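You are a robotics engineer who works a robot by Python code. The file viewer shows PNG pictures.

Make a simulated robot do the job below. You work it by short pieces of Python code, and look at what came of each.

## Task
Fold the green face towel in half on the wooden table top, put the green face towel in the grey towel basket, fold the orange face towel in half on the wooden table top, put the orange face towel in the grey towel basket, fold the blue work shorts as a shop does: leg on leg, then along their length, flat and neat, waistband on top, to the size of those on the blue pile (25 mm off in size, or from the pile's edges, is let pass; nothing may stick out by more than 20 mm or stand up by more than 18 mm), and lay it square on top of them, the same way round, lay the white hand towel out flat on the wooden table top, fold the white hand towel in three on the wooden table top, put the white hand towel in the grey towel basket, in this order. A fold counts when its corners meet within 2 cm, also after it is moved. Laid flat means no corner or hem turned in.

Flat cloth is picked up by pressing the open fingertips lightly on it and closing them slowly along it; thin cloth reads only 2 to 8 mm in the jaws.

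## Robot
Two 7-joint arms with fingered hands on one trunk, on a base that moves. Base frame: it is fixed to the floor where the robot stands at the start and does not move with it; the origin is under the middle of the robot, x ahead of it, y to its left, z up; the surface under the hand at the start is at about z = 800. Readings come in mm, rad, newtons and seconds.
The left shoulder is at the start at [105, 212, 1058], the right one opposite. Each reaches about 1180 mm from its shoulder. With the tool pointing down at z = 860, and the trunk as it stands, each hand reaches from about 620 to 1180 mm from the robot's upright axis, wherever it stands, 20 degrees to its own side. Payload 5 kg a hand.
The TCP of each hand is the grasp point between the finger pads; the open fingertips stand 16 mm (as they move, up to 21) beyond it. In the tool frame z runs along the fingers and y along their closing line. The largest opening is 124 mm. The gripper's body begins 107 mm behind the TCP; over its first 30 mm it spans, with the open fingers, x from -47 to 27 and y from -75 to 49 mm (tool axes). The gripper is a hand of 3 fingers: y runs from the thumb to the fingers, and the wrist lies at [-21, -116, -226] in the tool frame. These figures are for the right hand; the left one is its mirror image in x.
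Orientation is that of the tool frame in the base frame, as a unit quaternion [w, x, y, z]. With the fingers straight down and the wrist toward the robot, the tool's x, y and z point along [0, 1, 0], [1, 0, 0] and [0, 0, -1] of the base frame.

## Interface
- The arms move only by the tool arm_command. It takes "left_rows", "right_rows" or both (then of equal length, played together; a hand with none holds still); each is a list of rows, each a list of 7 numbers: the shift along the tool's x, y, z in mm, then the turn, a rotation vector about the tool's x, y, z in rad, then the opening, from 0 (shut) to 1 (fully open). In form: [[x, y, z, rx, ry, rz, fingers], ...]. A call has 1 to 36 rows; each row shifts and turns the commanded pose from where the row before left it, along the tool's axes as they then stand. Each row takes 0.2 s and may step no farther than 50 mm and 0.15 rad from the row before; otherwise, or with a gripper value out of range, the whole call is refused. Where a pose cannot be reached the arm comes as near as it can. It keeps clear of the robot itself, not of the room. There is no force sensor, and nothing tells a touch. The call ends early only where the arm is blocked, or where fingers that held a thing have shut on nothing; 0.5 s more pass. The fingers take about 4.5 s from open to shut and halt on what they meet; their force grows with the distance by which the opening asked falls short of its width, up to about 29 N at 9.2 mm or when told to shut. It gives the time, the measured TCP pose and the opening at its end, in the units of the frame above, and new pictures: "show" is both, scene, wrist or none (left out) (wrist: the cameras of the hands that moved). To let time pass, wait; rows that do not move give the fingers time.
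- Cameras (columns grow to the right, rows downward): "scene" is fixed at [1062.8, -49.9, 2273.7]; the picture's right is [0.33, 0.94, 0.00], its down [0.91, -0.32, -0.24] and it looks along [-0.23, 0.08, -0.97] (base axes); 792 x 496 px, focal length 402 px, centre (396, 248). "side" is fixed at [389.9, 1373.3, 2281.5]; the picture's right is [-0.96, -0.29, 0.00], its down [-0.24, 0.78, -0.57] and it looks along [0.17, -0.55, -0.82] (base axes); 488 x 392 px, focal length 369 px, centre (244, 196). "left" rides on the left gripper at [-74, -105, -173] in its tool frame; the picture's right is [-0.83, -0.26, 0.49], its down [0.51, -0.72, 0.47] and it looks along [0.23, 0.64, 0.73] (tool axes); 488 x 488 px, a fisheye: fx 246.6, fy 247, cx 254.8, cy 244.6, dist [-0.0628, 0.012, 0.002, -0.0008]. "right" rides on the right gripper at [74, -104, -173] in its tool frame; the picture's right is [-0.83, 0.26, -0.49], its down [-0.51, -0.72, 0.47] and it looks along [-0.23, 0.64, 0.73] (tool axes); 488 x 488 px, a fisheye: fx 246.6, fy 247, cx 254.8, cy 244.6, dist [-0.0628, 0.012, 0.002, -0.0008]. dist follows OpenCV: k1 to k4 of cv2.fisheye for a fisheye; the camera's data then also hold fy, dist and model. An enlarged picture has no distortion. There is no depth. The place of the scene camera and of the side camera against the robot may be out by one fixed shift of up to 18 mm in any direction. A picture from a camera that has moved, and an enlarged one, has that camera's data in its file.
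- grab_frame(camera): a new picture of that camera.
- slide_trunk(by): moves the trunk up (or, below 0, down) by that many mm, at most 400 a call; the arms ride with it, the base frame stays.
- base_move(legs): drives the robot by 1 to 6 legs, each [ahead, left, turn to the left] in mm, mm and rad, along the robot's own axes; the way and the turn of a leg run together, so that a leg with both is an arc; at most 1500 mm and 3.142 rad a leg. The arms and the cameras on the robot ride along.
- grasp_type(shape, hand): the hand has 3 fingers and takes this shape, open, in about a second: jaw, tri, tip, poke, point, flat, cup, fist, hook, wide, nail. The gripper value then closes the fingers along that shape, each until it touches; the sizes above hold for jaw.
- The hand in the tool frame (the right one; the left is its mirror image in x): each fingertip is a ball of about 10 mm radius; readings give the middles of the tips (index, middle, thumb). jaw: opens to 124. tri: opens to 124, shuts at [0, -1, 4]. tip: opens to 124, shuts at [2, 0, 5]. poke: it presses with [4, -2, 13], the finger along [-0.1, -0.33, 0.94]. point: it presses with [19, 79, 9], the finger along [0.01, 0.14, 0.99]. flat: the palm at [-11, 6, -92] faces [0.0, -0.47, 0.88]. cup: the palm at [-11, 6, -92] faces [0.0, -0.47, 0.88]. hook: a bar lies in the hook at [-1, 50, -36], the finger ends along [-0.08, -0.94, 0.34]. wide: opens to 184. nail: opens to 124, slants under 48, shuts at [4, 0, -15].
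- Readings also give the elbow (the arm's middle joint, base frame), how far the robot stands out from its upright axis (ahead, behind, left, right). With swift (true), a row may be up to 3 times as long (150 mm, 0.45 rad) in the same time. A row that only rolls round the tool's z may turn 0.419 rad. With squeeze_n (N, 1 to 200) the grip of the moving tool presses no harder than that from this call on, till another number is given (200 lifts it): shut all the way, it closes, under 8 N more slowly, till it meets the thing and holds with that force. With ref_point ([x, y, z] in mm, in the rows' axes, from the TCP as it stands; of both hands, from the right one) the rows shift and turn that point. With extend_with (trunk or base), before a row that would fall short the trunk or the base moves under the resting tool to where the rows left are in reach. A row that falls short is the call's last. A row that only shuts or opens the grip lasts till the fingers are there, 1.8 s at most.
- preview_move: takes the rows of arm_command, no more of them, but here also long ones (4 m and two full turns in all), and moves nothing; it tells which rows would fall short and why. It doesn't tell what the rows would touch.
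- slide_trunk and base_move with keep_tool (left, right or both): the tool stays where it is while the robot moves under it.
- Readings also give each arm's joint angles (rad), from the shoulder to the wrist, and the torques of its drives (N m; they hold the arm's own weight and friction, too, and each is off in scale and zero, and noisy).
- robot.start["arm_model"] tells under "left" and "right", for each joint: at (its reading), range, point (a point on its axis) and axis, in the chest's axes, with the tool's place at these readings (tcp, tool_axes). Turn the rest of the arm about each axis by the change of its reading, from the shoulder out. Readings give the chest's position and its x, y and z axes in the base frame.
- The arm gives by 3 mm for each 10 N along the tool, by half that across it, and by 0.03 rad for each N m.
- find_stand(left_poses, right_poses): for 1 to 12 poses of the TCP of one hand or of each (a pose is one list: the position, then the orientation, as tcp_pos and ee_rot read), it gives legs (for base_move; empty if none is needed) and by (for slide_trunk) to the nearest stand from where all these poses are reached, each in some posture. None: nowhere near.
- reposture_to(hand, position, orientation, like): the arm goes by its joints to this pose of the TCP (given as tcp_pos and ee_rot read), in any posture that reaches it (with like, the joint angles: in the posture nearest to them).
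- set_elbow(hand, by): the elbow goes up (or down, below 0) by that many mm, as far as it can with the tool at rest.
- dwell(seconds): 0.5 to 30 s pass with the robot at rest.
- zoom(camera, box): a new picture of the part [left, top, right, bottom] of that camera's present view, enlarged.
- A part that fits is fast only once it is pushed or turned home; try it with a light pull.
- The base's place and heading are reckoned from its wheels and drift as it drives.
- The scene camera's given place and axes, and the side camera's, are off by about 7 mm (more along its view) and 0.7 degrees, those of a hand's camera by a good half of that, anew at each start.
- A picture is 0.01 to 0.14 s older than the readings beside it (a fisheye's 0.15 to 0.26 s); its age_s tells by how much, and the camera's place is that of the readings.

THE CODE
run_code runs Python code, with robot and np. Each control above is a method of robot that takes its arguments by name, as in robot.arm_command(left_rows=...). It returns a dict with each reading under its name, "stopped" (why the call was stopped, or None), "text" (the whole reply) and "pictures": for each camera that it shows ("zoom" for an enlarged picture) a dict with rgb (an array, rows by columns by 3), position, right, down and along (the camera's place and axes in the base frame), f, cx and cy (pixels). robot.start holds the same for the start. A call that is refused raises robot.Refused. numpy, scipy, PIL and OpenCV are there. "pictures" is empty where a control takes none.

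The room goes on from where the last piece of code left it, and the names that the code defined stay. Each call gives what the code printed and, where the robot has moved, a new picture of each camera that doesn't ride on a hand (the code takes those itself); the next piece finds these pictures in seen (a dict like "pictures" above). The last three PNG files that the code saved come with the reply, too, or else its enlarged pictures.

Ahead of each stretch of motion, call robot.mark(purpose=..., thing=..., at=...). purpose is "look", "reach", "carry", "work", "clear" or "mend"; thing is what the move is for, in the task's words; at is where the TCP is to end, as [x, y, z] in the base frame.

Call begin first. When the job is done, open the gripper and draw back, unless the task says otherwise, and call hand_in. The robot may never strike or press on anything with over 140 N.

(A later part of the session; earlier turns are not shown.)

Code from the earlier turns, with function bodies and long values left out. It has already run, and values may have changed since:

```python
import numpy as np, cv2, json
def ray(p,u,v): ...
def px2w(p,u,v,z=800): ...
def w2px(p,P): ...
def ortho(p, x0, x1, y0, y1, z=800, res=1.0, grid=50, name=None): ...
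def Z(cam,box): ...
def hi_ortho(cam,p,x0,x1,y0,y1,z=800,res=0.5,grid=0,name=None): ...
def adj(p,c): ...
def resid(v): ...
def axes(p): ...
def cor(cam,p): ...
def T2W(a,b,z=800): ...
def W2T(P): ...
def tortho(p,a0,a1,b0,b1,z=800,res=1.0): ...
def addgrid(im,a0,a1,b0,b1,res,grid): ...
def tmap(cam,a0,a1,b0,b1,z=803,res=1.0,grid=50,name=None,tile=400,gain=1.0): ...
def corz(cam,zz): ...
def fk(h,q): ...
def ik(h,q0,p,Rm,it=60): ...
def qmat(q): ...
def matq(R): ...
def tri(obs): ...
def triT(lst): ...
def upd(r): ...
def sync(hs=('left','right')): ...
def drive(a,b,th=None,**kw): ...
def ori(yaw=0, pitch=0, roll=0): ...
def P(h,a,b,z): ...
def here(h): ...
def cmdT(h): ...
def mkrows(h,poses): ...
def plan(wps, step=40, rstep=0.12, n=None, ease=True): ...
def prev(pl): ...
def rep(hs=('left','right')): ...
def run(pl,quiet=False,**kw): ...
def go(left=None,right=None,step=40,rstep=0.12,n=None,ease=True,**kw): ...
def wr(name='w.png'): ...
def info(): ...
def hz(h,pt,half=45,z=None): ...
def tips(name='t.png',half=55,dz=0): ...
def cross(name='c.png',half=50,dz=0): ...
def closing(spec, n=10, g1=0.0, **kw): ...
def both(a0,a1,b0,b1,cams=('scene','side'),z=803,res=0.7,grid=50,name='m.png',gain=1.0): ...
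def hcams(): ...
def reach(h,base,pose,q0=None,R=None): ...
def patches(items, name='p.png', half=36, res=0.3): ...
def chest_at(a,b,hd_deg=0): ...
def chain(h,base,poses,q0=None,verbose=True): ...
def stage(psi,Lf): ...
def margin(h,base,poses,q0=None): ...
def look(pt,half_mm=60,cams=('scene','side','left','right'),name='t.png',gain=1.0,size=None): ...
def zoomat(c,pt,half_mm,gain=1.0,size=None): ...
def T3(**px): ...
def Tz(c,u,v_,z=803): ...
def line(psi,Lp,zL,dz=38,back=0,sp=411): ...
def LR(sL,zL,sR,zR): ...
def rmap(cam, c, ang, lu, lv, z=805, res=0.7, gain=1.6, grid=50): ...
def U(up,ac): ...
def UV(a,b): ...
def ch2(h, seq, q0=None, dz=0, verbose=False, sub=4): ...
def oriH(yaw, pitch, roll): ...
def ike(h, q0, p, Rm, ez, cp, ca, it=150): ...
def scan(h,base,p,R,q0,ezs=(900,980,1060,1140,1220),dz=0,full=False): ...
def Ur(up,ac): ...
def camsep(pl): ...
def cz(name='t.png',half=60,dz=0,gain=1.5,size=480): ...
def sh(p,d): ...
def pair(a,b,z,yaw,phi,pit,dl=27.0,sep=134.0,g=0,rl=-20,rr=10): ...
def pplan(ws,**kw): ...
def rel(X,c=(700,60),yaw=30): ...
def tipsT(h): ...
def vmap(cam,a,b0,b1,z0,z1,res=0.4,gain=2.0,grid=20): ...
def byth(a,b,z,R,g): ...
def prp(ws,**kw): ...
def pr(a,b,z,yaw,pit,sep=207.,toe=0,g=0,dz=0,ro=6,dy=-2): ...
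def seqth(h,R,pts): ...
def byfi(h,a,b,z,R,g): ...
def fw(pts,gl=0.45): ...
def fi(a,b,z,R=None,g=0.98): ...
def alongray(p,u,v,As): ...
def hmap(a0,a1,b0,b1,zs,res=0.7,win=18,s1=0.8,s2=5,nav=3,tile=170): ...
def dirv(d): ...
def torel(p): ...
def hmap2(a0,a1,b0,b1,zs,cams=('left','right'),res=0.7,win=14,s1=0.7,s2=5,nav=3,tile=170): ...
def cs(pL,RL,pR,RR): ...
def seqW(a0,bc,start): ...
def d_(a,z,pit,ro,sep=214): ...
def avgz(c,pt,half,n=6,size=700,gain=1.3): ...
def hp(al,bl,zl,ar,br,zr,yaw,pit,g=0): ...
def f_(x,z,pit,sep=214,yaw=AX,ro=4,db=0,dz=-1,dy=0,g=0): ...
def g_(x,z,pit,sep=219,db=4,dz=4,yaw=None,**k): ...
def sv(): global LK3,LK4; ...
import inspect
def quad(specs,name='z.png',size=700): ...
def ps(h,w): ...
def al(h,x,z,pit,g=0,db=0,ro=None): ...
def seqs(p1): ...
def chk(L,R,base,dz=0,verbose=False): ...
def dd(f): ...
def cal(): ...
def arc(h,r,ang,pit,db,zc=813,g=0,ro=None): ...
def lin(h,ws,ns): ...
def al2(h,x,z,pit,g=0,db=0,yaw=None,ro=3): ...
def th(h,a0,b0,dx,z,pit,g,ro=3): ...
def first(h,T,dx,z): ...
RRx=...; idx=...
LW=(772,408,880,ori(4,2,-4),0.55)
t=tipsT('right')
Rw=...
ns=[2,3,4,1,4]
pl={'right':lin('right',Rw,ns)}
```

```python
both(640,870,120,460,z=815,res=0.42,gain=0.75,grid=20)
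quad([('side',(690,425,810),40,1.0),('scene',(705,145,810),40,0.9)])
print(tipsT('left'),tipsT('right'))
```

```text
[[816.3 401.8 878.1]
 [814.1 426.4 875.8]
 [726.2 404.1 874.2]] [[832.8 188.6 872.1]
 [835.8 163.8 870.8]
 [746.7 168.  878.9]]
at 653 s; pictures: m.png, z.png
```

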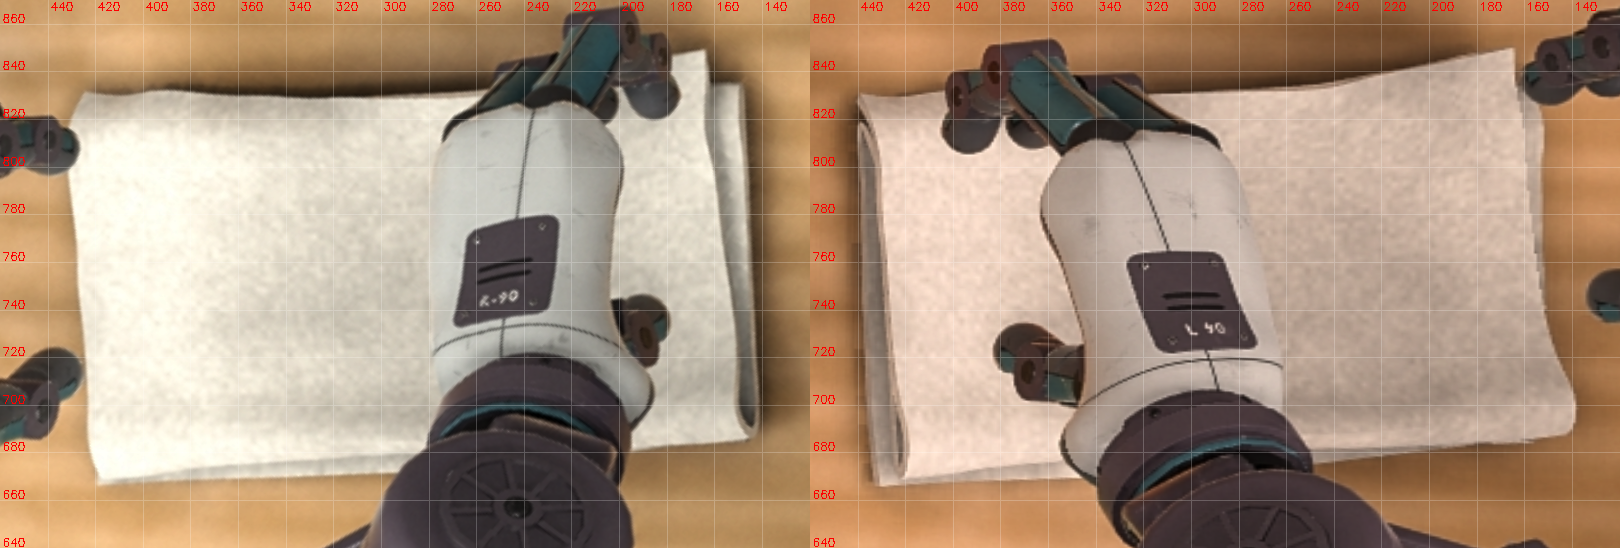

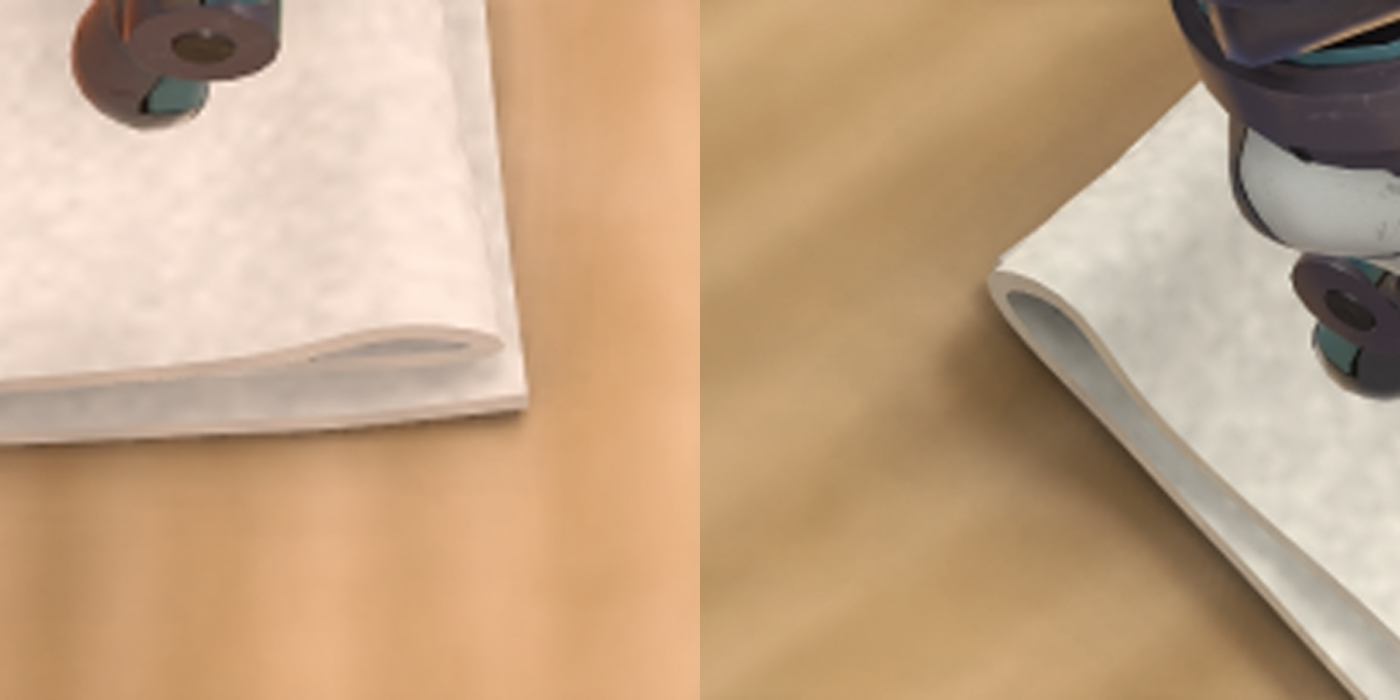

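```python
RLt=ori(3,12,-4); RRt=ori(5,12,3)
Lw=[byth(690,394,846,RLt,0.55),byth(689,394,823.8,RLt,0.55)]
Rw=[byth(701,178,848,RRt,0.55),byth(700,178,826.8,RRt,0.55)]
pl=plan({'left':Lw,'right':Rw},step=14)
print(len(pl['left']),min(camsep(pl)))
robot.mark(purpose='work',thing='white hand towel',at=T2W(*Rw[-1][:3]).tolist())
run(pl)
print(tipsT('left'),tipsT('right'))
quad([('side',(690,415,810),40,1.0),('scene',(705,155,810),40,0.9)])
cz()
```

```text
8 96
t 654.9
left at [731.95 395.92 836.8 ] cmd [731.83 396.49 836.49] w 67.6 q [-0.59  2.14  1.09  1.82  0.91 -0.79  1.23]
right at [742.64 180.57 839.5 ] cmd [742.75 181.56 839.49] w 67.2 q [ 2.31  0.41 -1.71  1.66  0.8  -1.15  1.41]
[[776.7 389.2 842.4]
 [775.2 413.9 840.2]
 [688.5 393.1 823.7]] [[784.6 193.4 844.3]
 [786.9 168.6 842.5]
 [699.2 177.  826.7]]
at 655 s; pictures: scene, side, z.png, t.png
```

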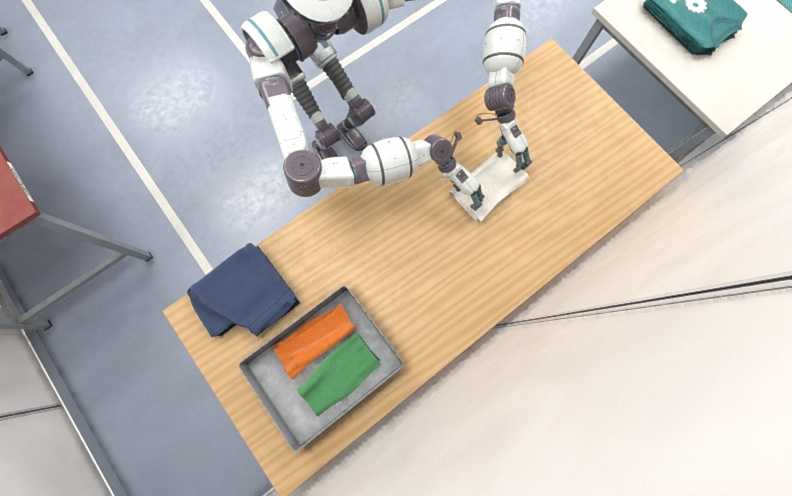

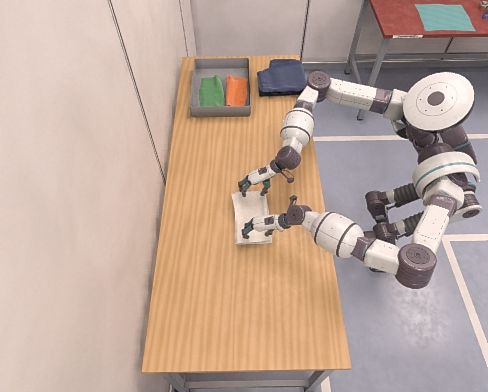

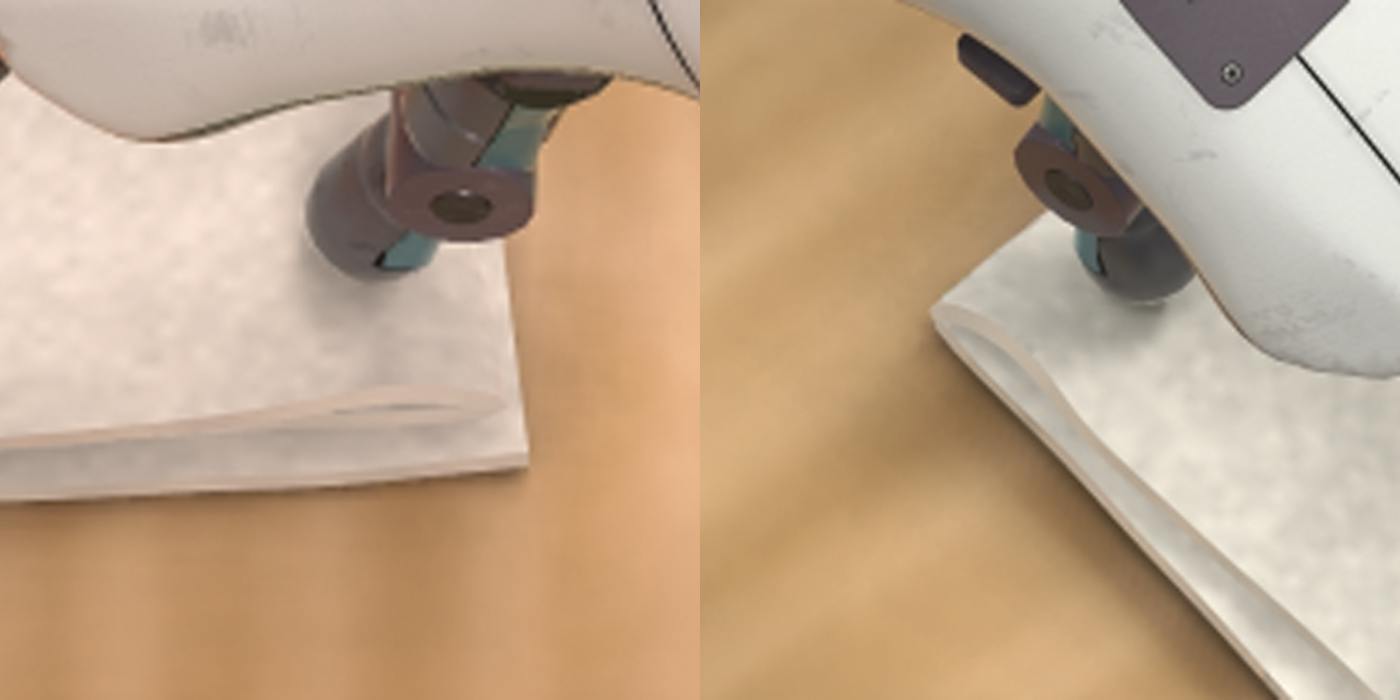

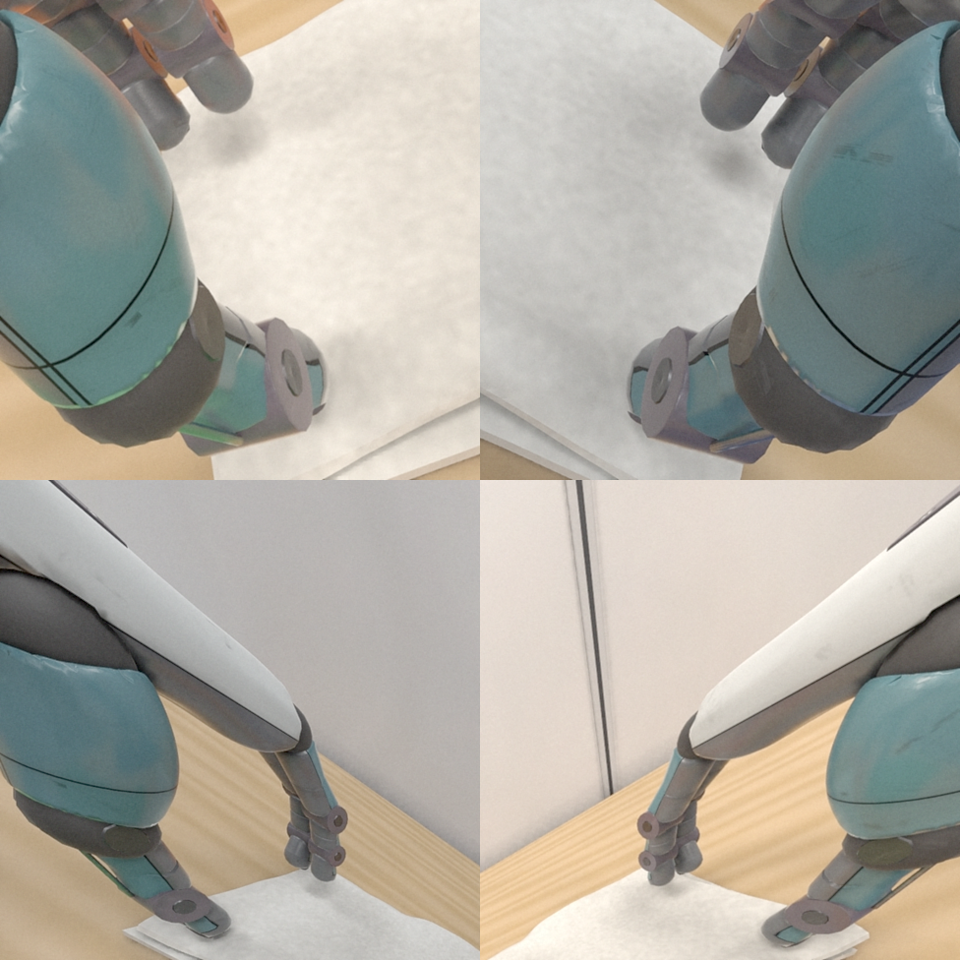

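```python
pl={'left':lin('left',[byth(678,393.6,823.8,RLt,0.55)],[5]),'right':lin('right',[byth(687,177,826.8,RRt,0.55)],[5])}
run(pl)
quad([('side',(690,415,810),40,1.0),('scene',(705,155,810),40,0.9),('side',(820,432,810),30,1.0),('scene',(838,160,810),30,0.85)])
patches([(c,*p) for p in [(845,165,812),(831,432,804),(686,146,810),(666,426,805)] for c in ('scene','side')],half=30,res=0.2)
```

```text
t 656.4
left at [720.77 396.69 836.2 ] cmd [720.83 396.09 836.49] w 67.6 q [-0.58  2.12  1.09  1.85  0.9  -0.81  1.24]
right at [729.3  180.44 838.8 ] cmd [729.75 180.56 839.49] w 67.3 q [ 2.3   0.42 -1.71  1.7   0.79 -1.17  1.43]
at 656 s; pictures: scene, side, z.png, p.png
```

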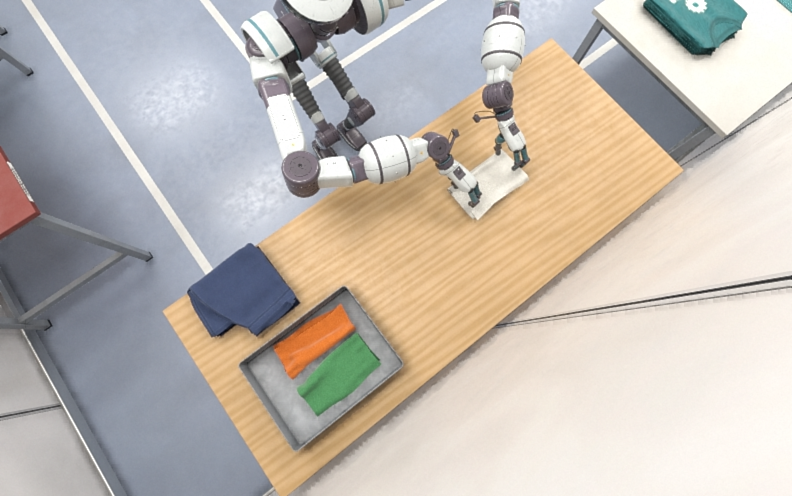

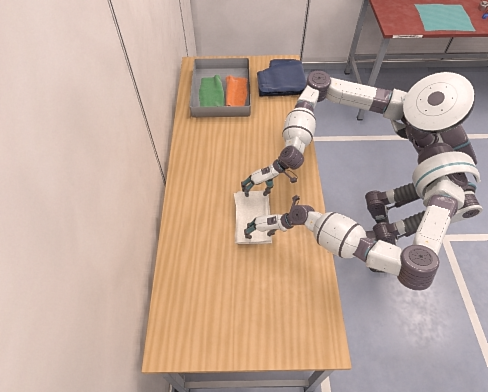

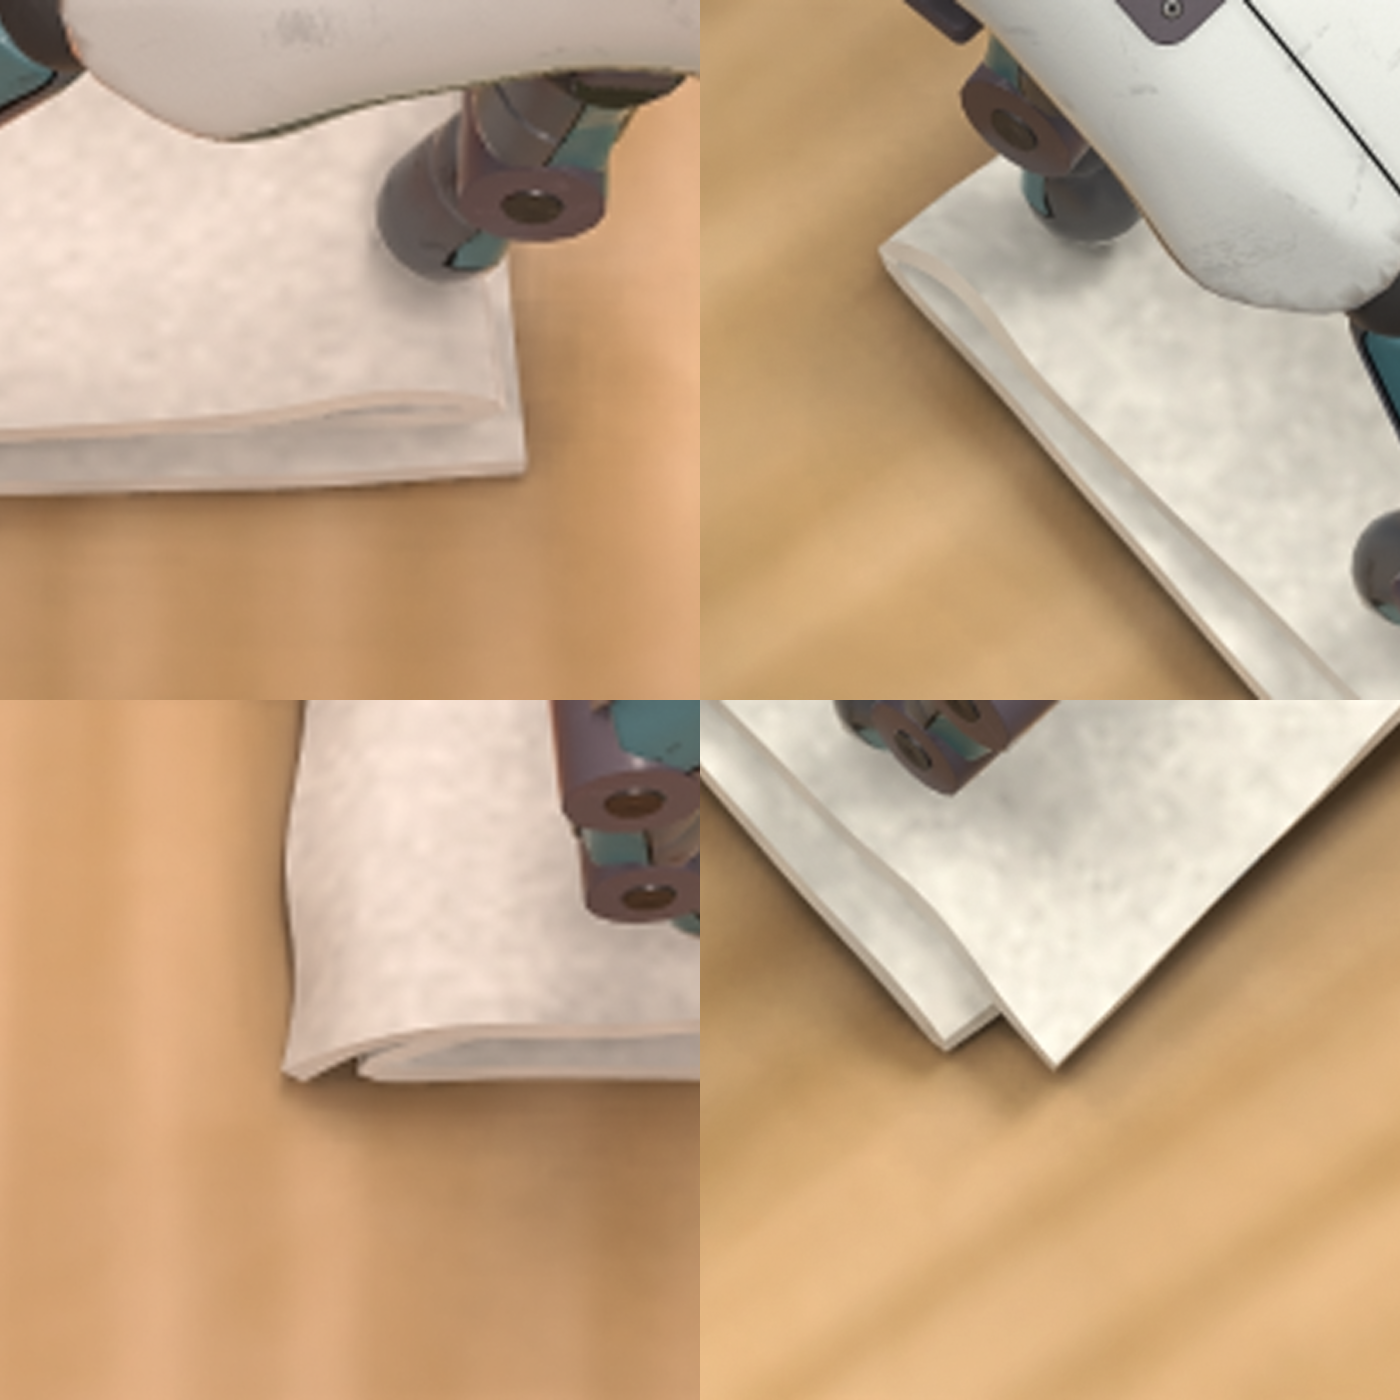

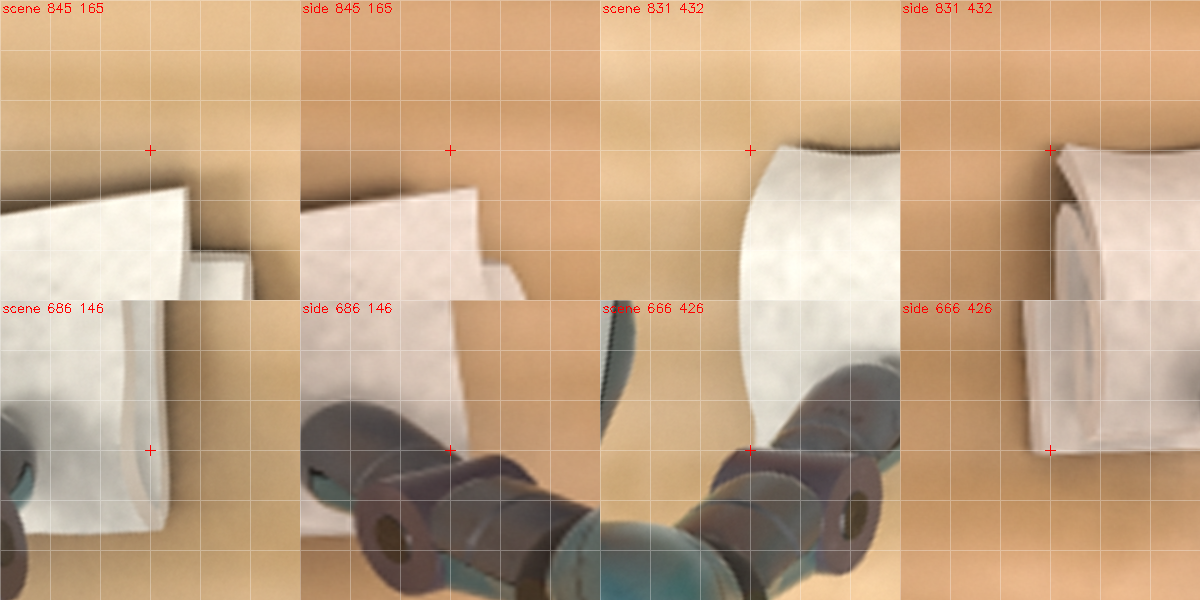

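```python
RRx=ori(9,-15,0)
def mid(a,b,z,R,g):
    d=R@np.array([-15.7,10+62*g,5.2]); o=np.array(W2T(d))-np.array(W2T(np.zeros(3)))
    return (a-o[0],b-o[1],z-o[2],R,g)
Rw=[byth(688,177,842,RRt,0.55),mid(840,167,850,ori(8,-8,1),0.55),mid(853,166,834,RRx,0.55),mid(852,165.5,817.5,RRx,0.55)]
LW=(776,406,872,ori(2,2,-4),0.55)
Lw=[byth(679,393.6,840,RLt,0.55),LW,LW,LW]
pl={'left':lin('left',Lw,[2,6,2,2]),'right':lin('right',Rw,[2,6,2,2])}
print(min(camsep(pl))); prev(pl)
robot.mark(purpose='work',thing='white hand towel',at=T2W(*mid(832,158,817.5,RRx,0.55)[:3]).tolist())
run(pl)
t=tipsT('right'); print(t)
patches([(c,*p) for p in [t[0],t[1],(837,158,811),(672,146,810)] for c in ('scene','side')],half=30,res=0.2)
quad([('side',(835,170,810),30,1.0),('scene',(835,160,810),30,0.85)])
```

```text
97
12 rows: every row is in reach
left fingertips at the last pose, as now bent (base frame): [[657.0, 598.0, 869.0], [649.0, 622.0, 868.0], [570.0, 577.0, 866.0]]
right fingertips at the last pose, as now bent (base frame): [[747.0, 405.0, 822.0], [758.0, 383.0, 822.0], [675.0, 359.0, 846.0]]
t 659.3
left at [775.89 405.76 871.9 ] cmd [776. 406. 872.] w 67.6 q [-0.55  2.26  1.1   1.56  1.34 -0.84  0.87]
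right at [808.66 173.25 832.8 ] cmd [808.8  174.55 833.94] w 68.0 q [ 2.29  0.17 -1.64  1.    1.41 -1.26  0.72]
[[847.1 188.3 817.2]
 [850.6 163.5 816.8]
 [764.5 166.4 841.2]]
at 659 s; pictures: scene, side, p.png, z.png
```

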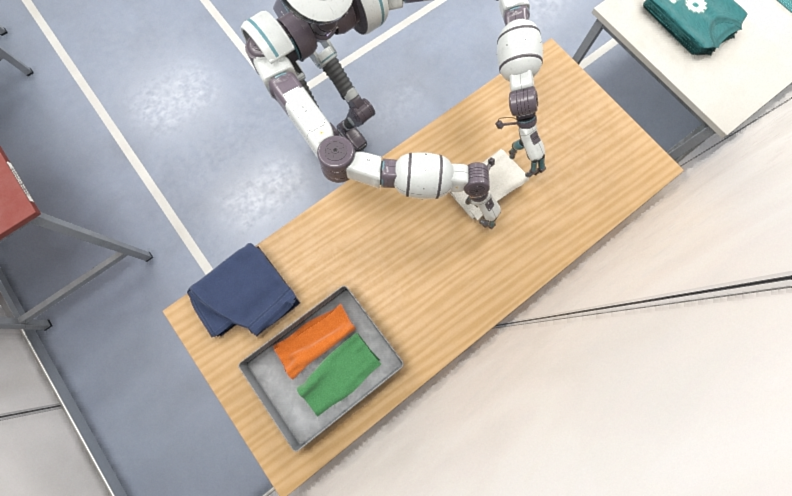

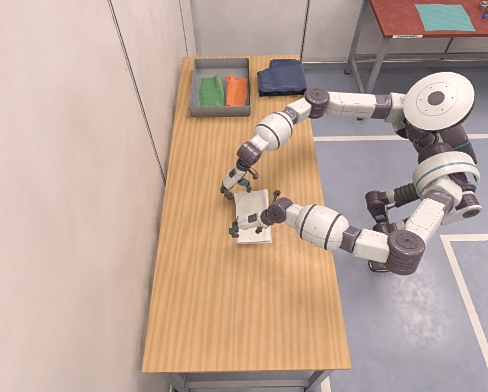

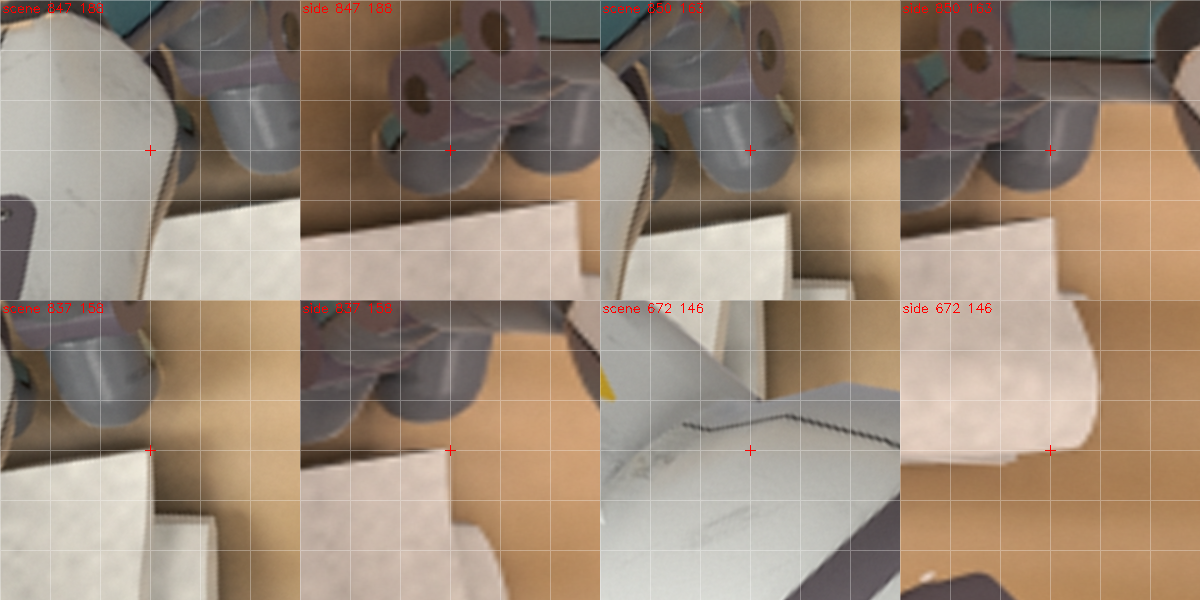

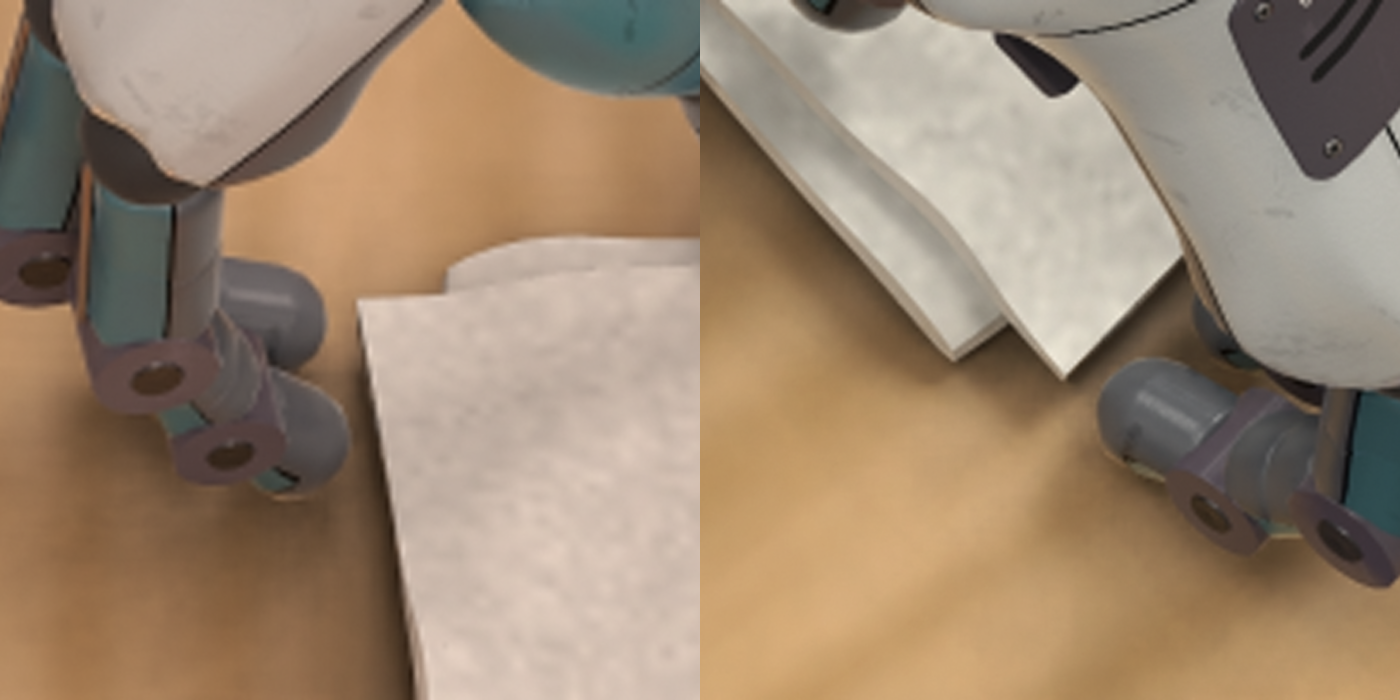

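```python
pl={'right':lin('right',[mid(847,165.5,816.5,RRx,0.55),mid(832,158,816.5,RRx,0.55)],[1,5])}
run(pl)
t=tipsT('right'); print(t)
quad([('side',(815,170,810),45,1.0),('scene',(810,160,810),45,0.85)])
patches([(c,*p) for p in [(824,150,808),(672,146,810)] for c in ('scene','side')],half=30,res=0.2)
```

```text
t 660.7
right at [788.16 166.98 832.1 ] cmd [788.8  167.05 832.94] w 68.2 q [ 2.3   0.22 -1.64  1.11  1.4  -1.27  0.78]
[[826.6 182.1 816.5]
 [830.1 157.3 816.1]
 [744.  160.1 840.4]]
at 661 s; pictures: scene, side, z.png, p.png
```

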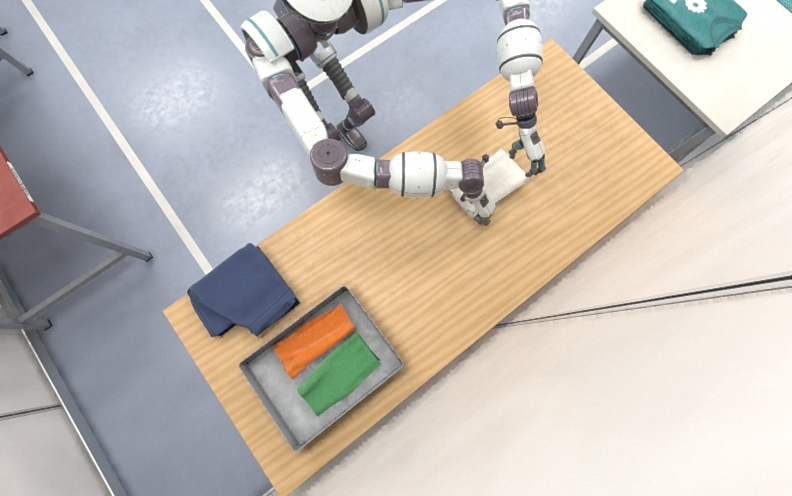

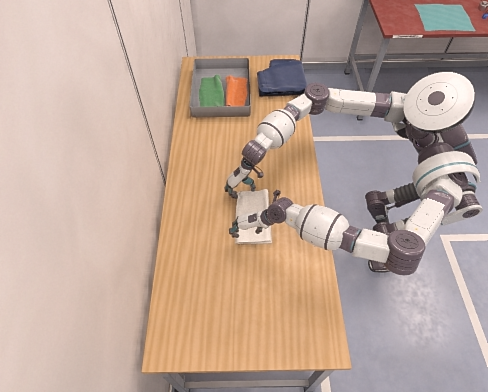

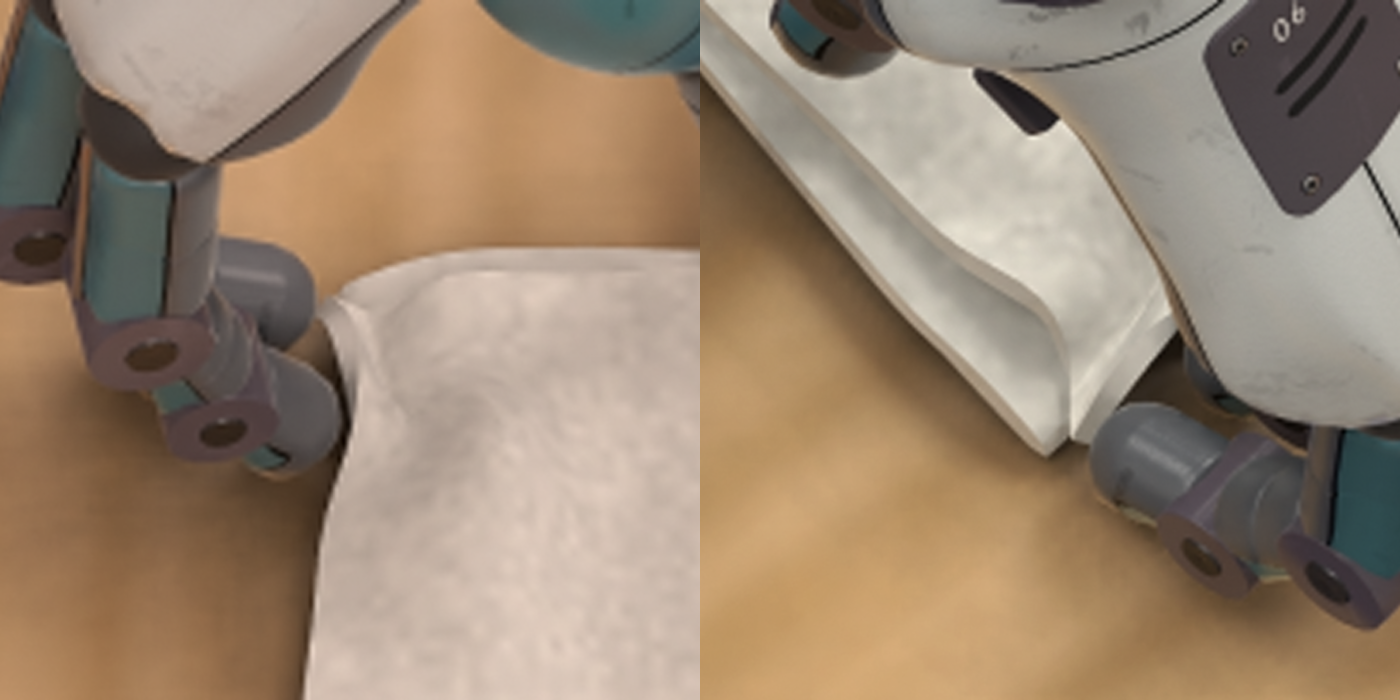

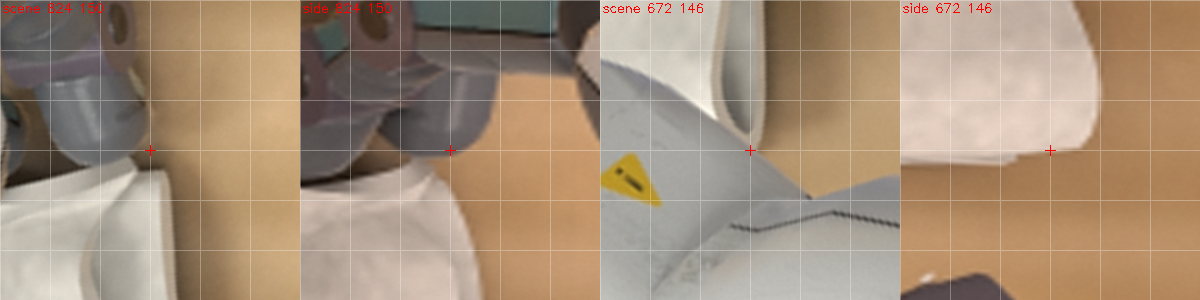

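```python
RW=(778,178,872,ori(3,2,3),0.55)
pl={'right':lin('right',[mid(836,157,820,RRx,0.55),mid(838,160,840,ori(7,-10,1),0.55),RW],[2,2,4])}
robot.mark(purpose='clear',thing='white hand towel',at=T2W(*RW[:3]).tolist())
run(pl)
upd(robot.dwell(seconds=1.5))
quad([('side',(815,160,810),35,1.0),('scene',(812,155,810),35,0.85),('side',(820,432,810),30,1.0),('scene',(690,148,810),30,0.85)])
patches([(c,*p) for p in [(828,154,808),(826,430,804),(672,146,810),(666,426,805)] for c in ('scene','side')],half=30,res=0.2)
both(640,870,120,460,z=810,res=0.42,gain=0.75,grid=20)
```

```text
t 662.9
right at [777.65 177.6  871.3 ] cmd [778. 178. 872.] w 68.2 q [ 2.36  0.34 -1.69  1.44  1.1  -1.16  1.2 ]
at 664 s; pictures: scene, side, z.png, p.png, m.png
```

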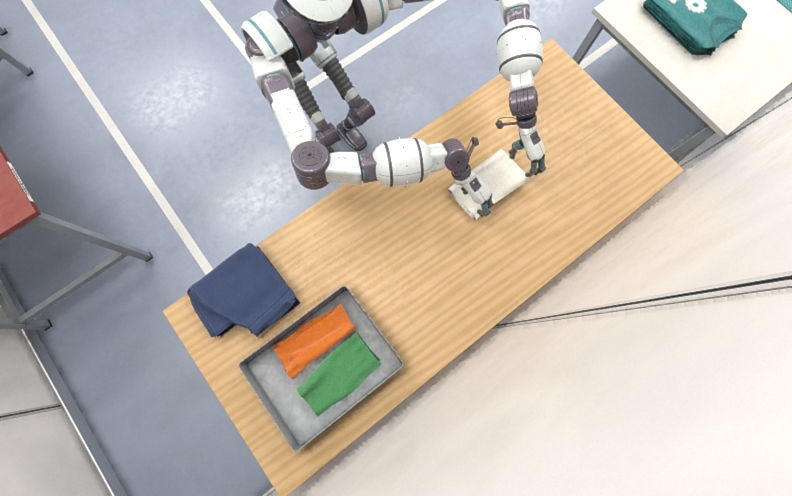

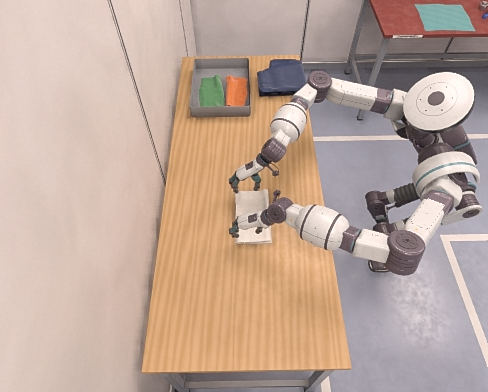

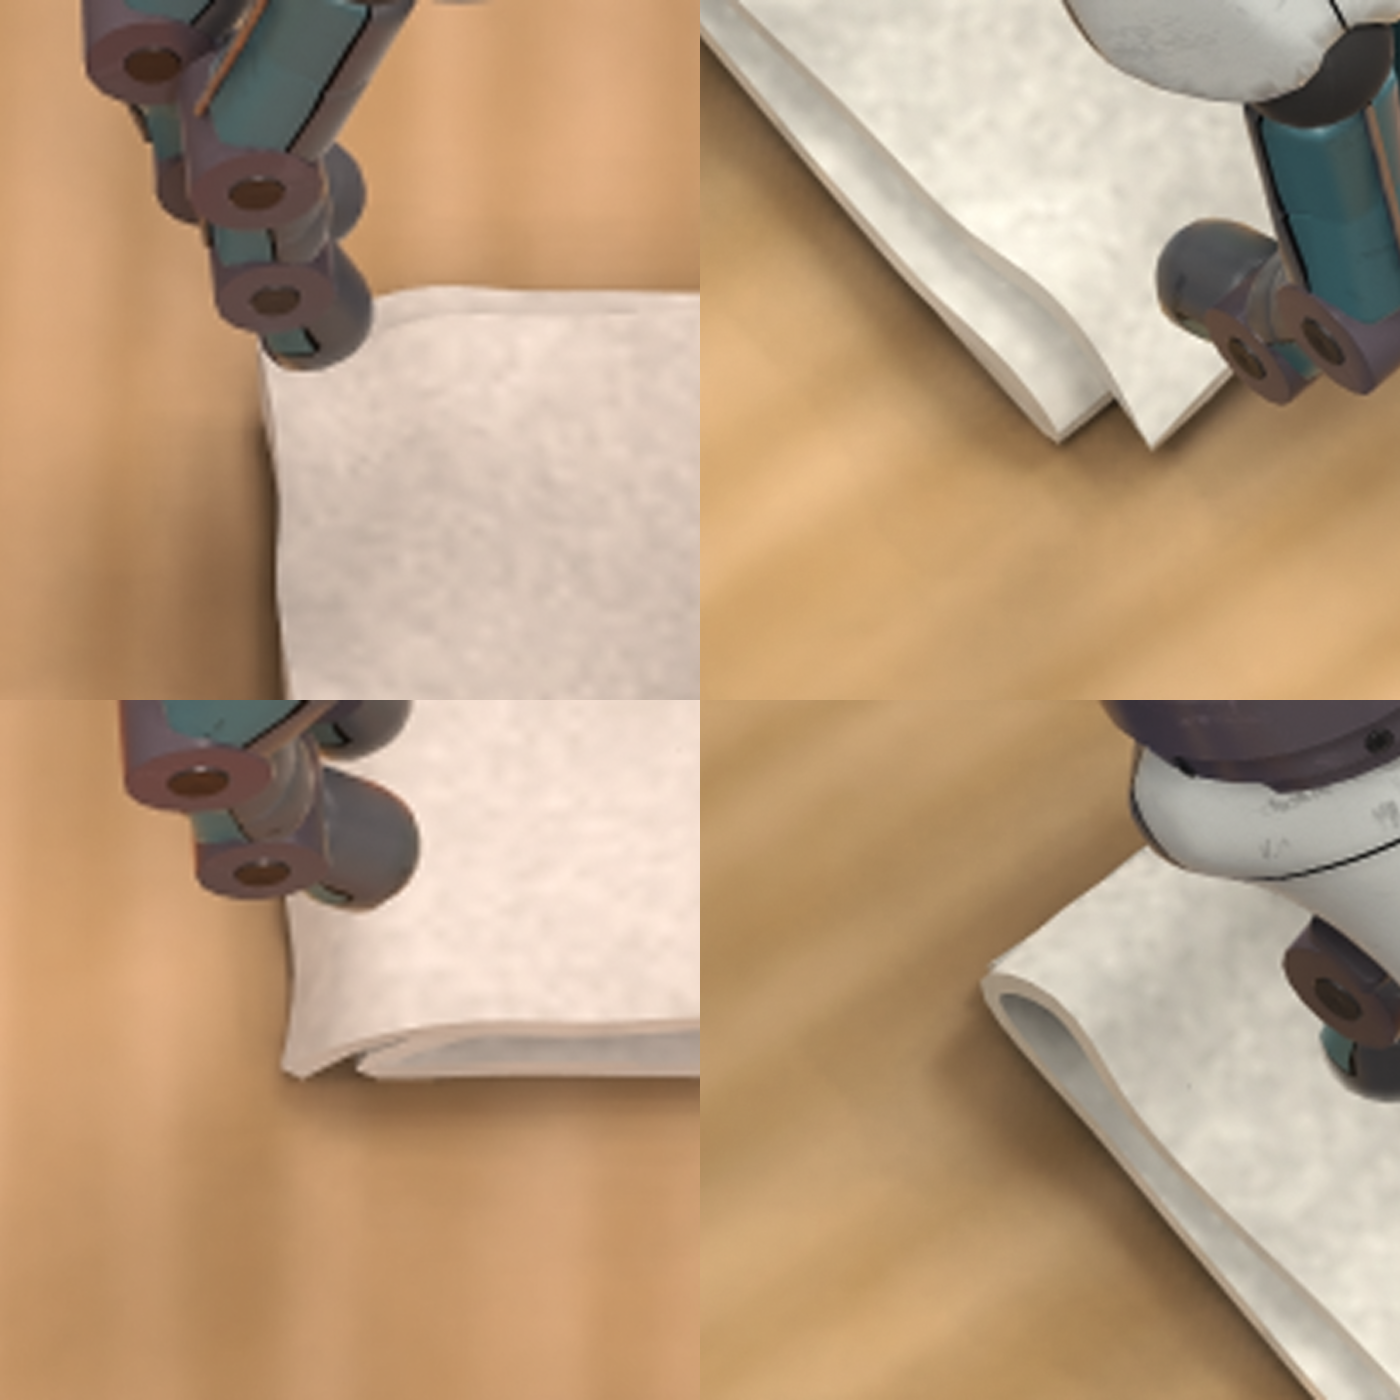

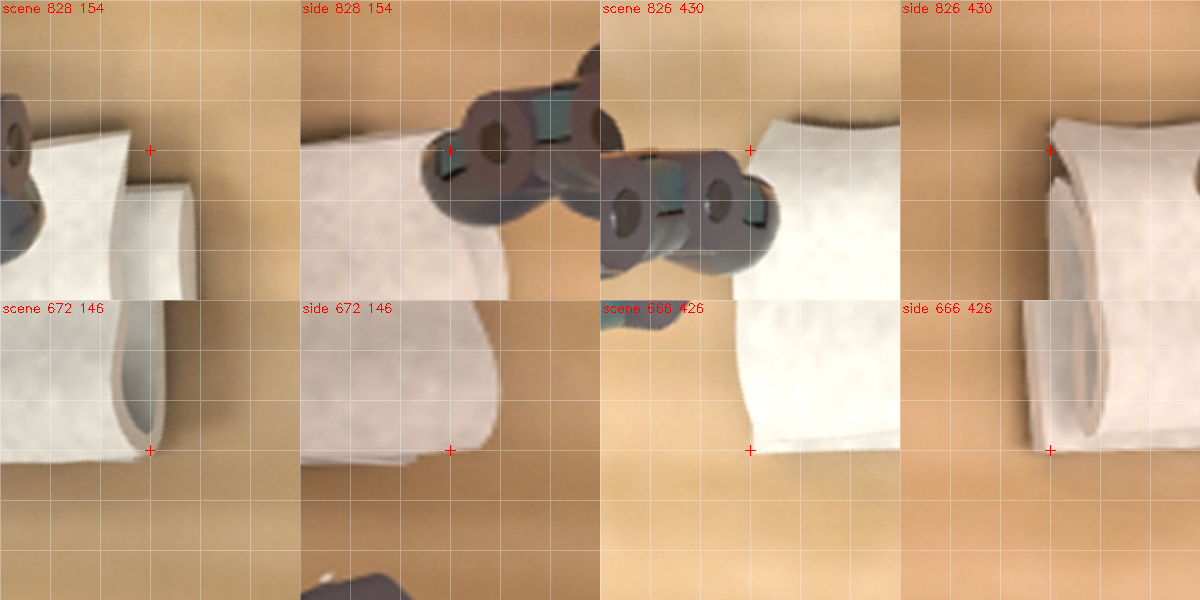

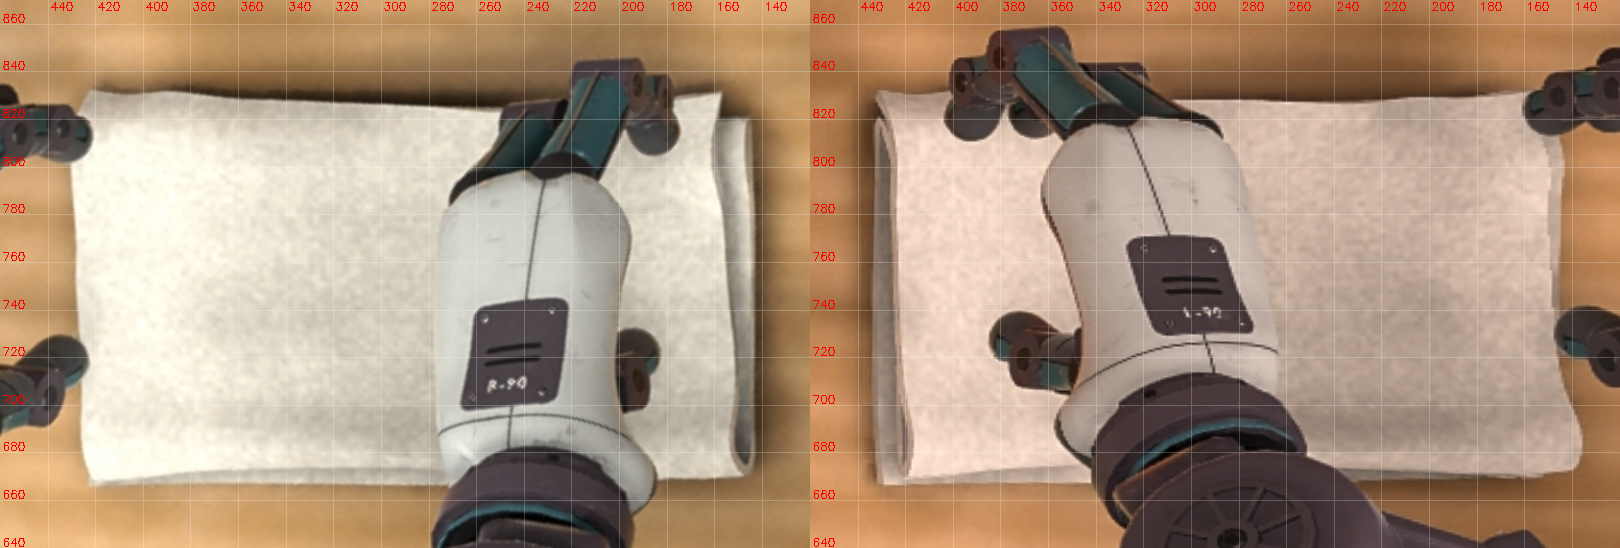

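```python
RLt=ori(1,12,-4); RRt=ori(1,12,3)
Lw=[byth(682,408,848,RLt,0.55),byth(681,408,828,RLt,0.55),byth(681,408,817.5,RLt,0.55),byth(681,408,817.5,RLt,0.55),byth(682,408,840,RLt,0.55),(770,403,866,ori(0,2,-4),0.55)]
Rw=[byth(684,163,851,RRt,0.55),byth(683,163,832,RRt,0.55),byth(683,163,820,RRt,0.55),byth(683,163,820,RRt,0.55),byth(684,163,843,RRt,0.55),(770,180,868,ori(0,2,3),0.55)]
ns=[4,2,2,2,2,4]
pl={'left':lin('left',Lw,ns),'right':lin('right',Rw,ns)}
print(min(camsep(pl)))
robot.mark(purpose='work',thing='white hand towel',at=T2W(*Rw[2][:3]).tolist())
run(pl)
upd(robot.dwell(seconds=1.5))
quad([('side',(690,422,810),35,1.0),('scene',(690,148,810),35,0.85),('side',(820,432,810),30,1.0),('scene',(815,155,810),35,0.85)])
patches([(c,*p) for p in [(828,154,808),(826,430,804),(672,146,810),(666,426,805)] for c in ('scene','side')],half=30,res=0.2)
both(640,870,120,460,z=810,res=0.42,gain=0.75,grid=20)
```

```text
99
t 668.1
left at [769.17 402.73 866.5 ] cmd [770. 403. 866.] w 67.6 q [-0.55  2.25  1.08  1.58  1.36 -0.81  0.84]
right at [769.19 179.71 867.8 ] cmd [770. 180. 868.] w 67.9 q [ 2.36  0.33 -1.7   1.46  1.07 -1.2   1.28]
at 670 s; pictures: scene, side, z.png, p.png, m.png
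```

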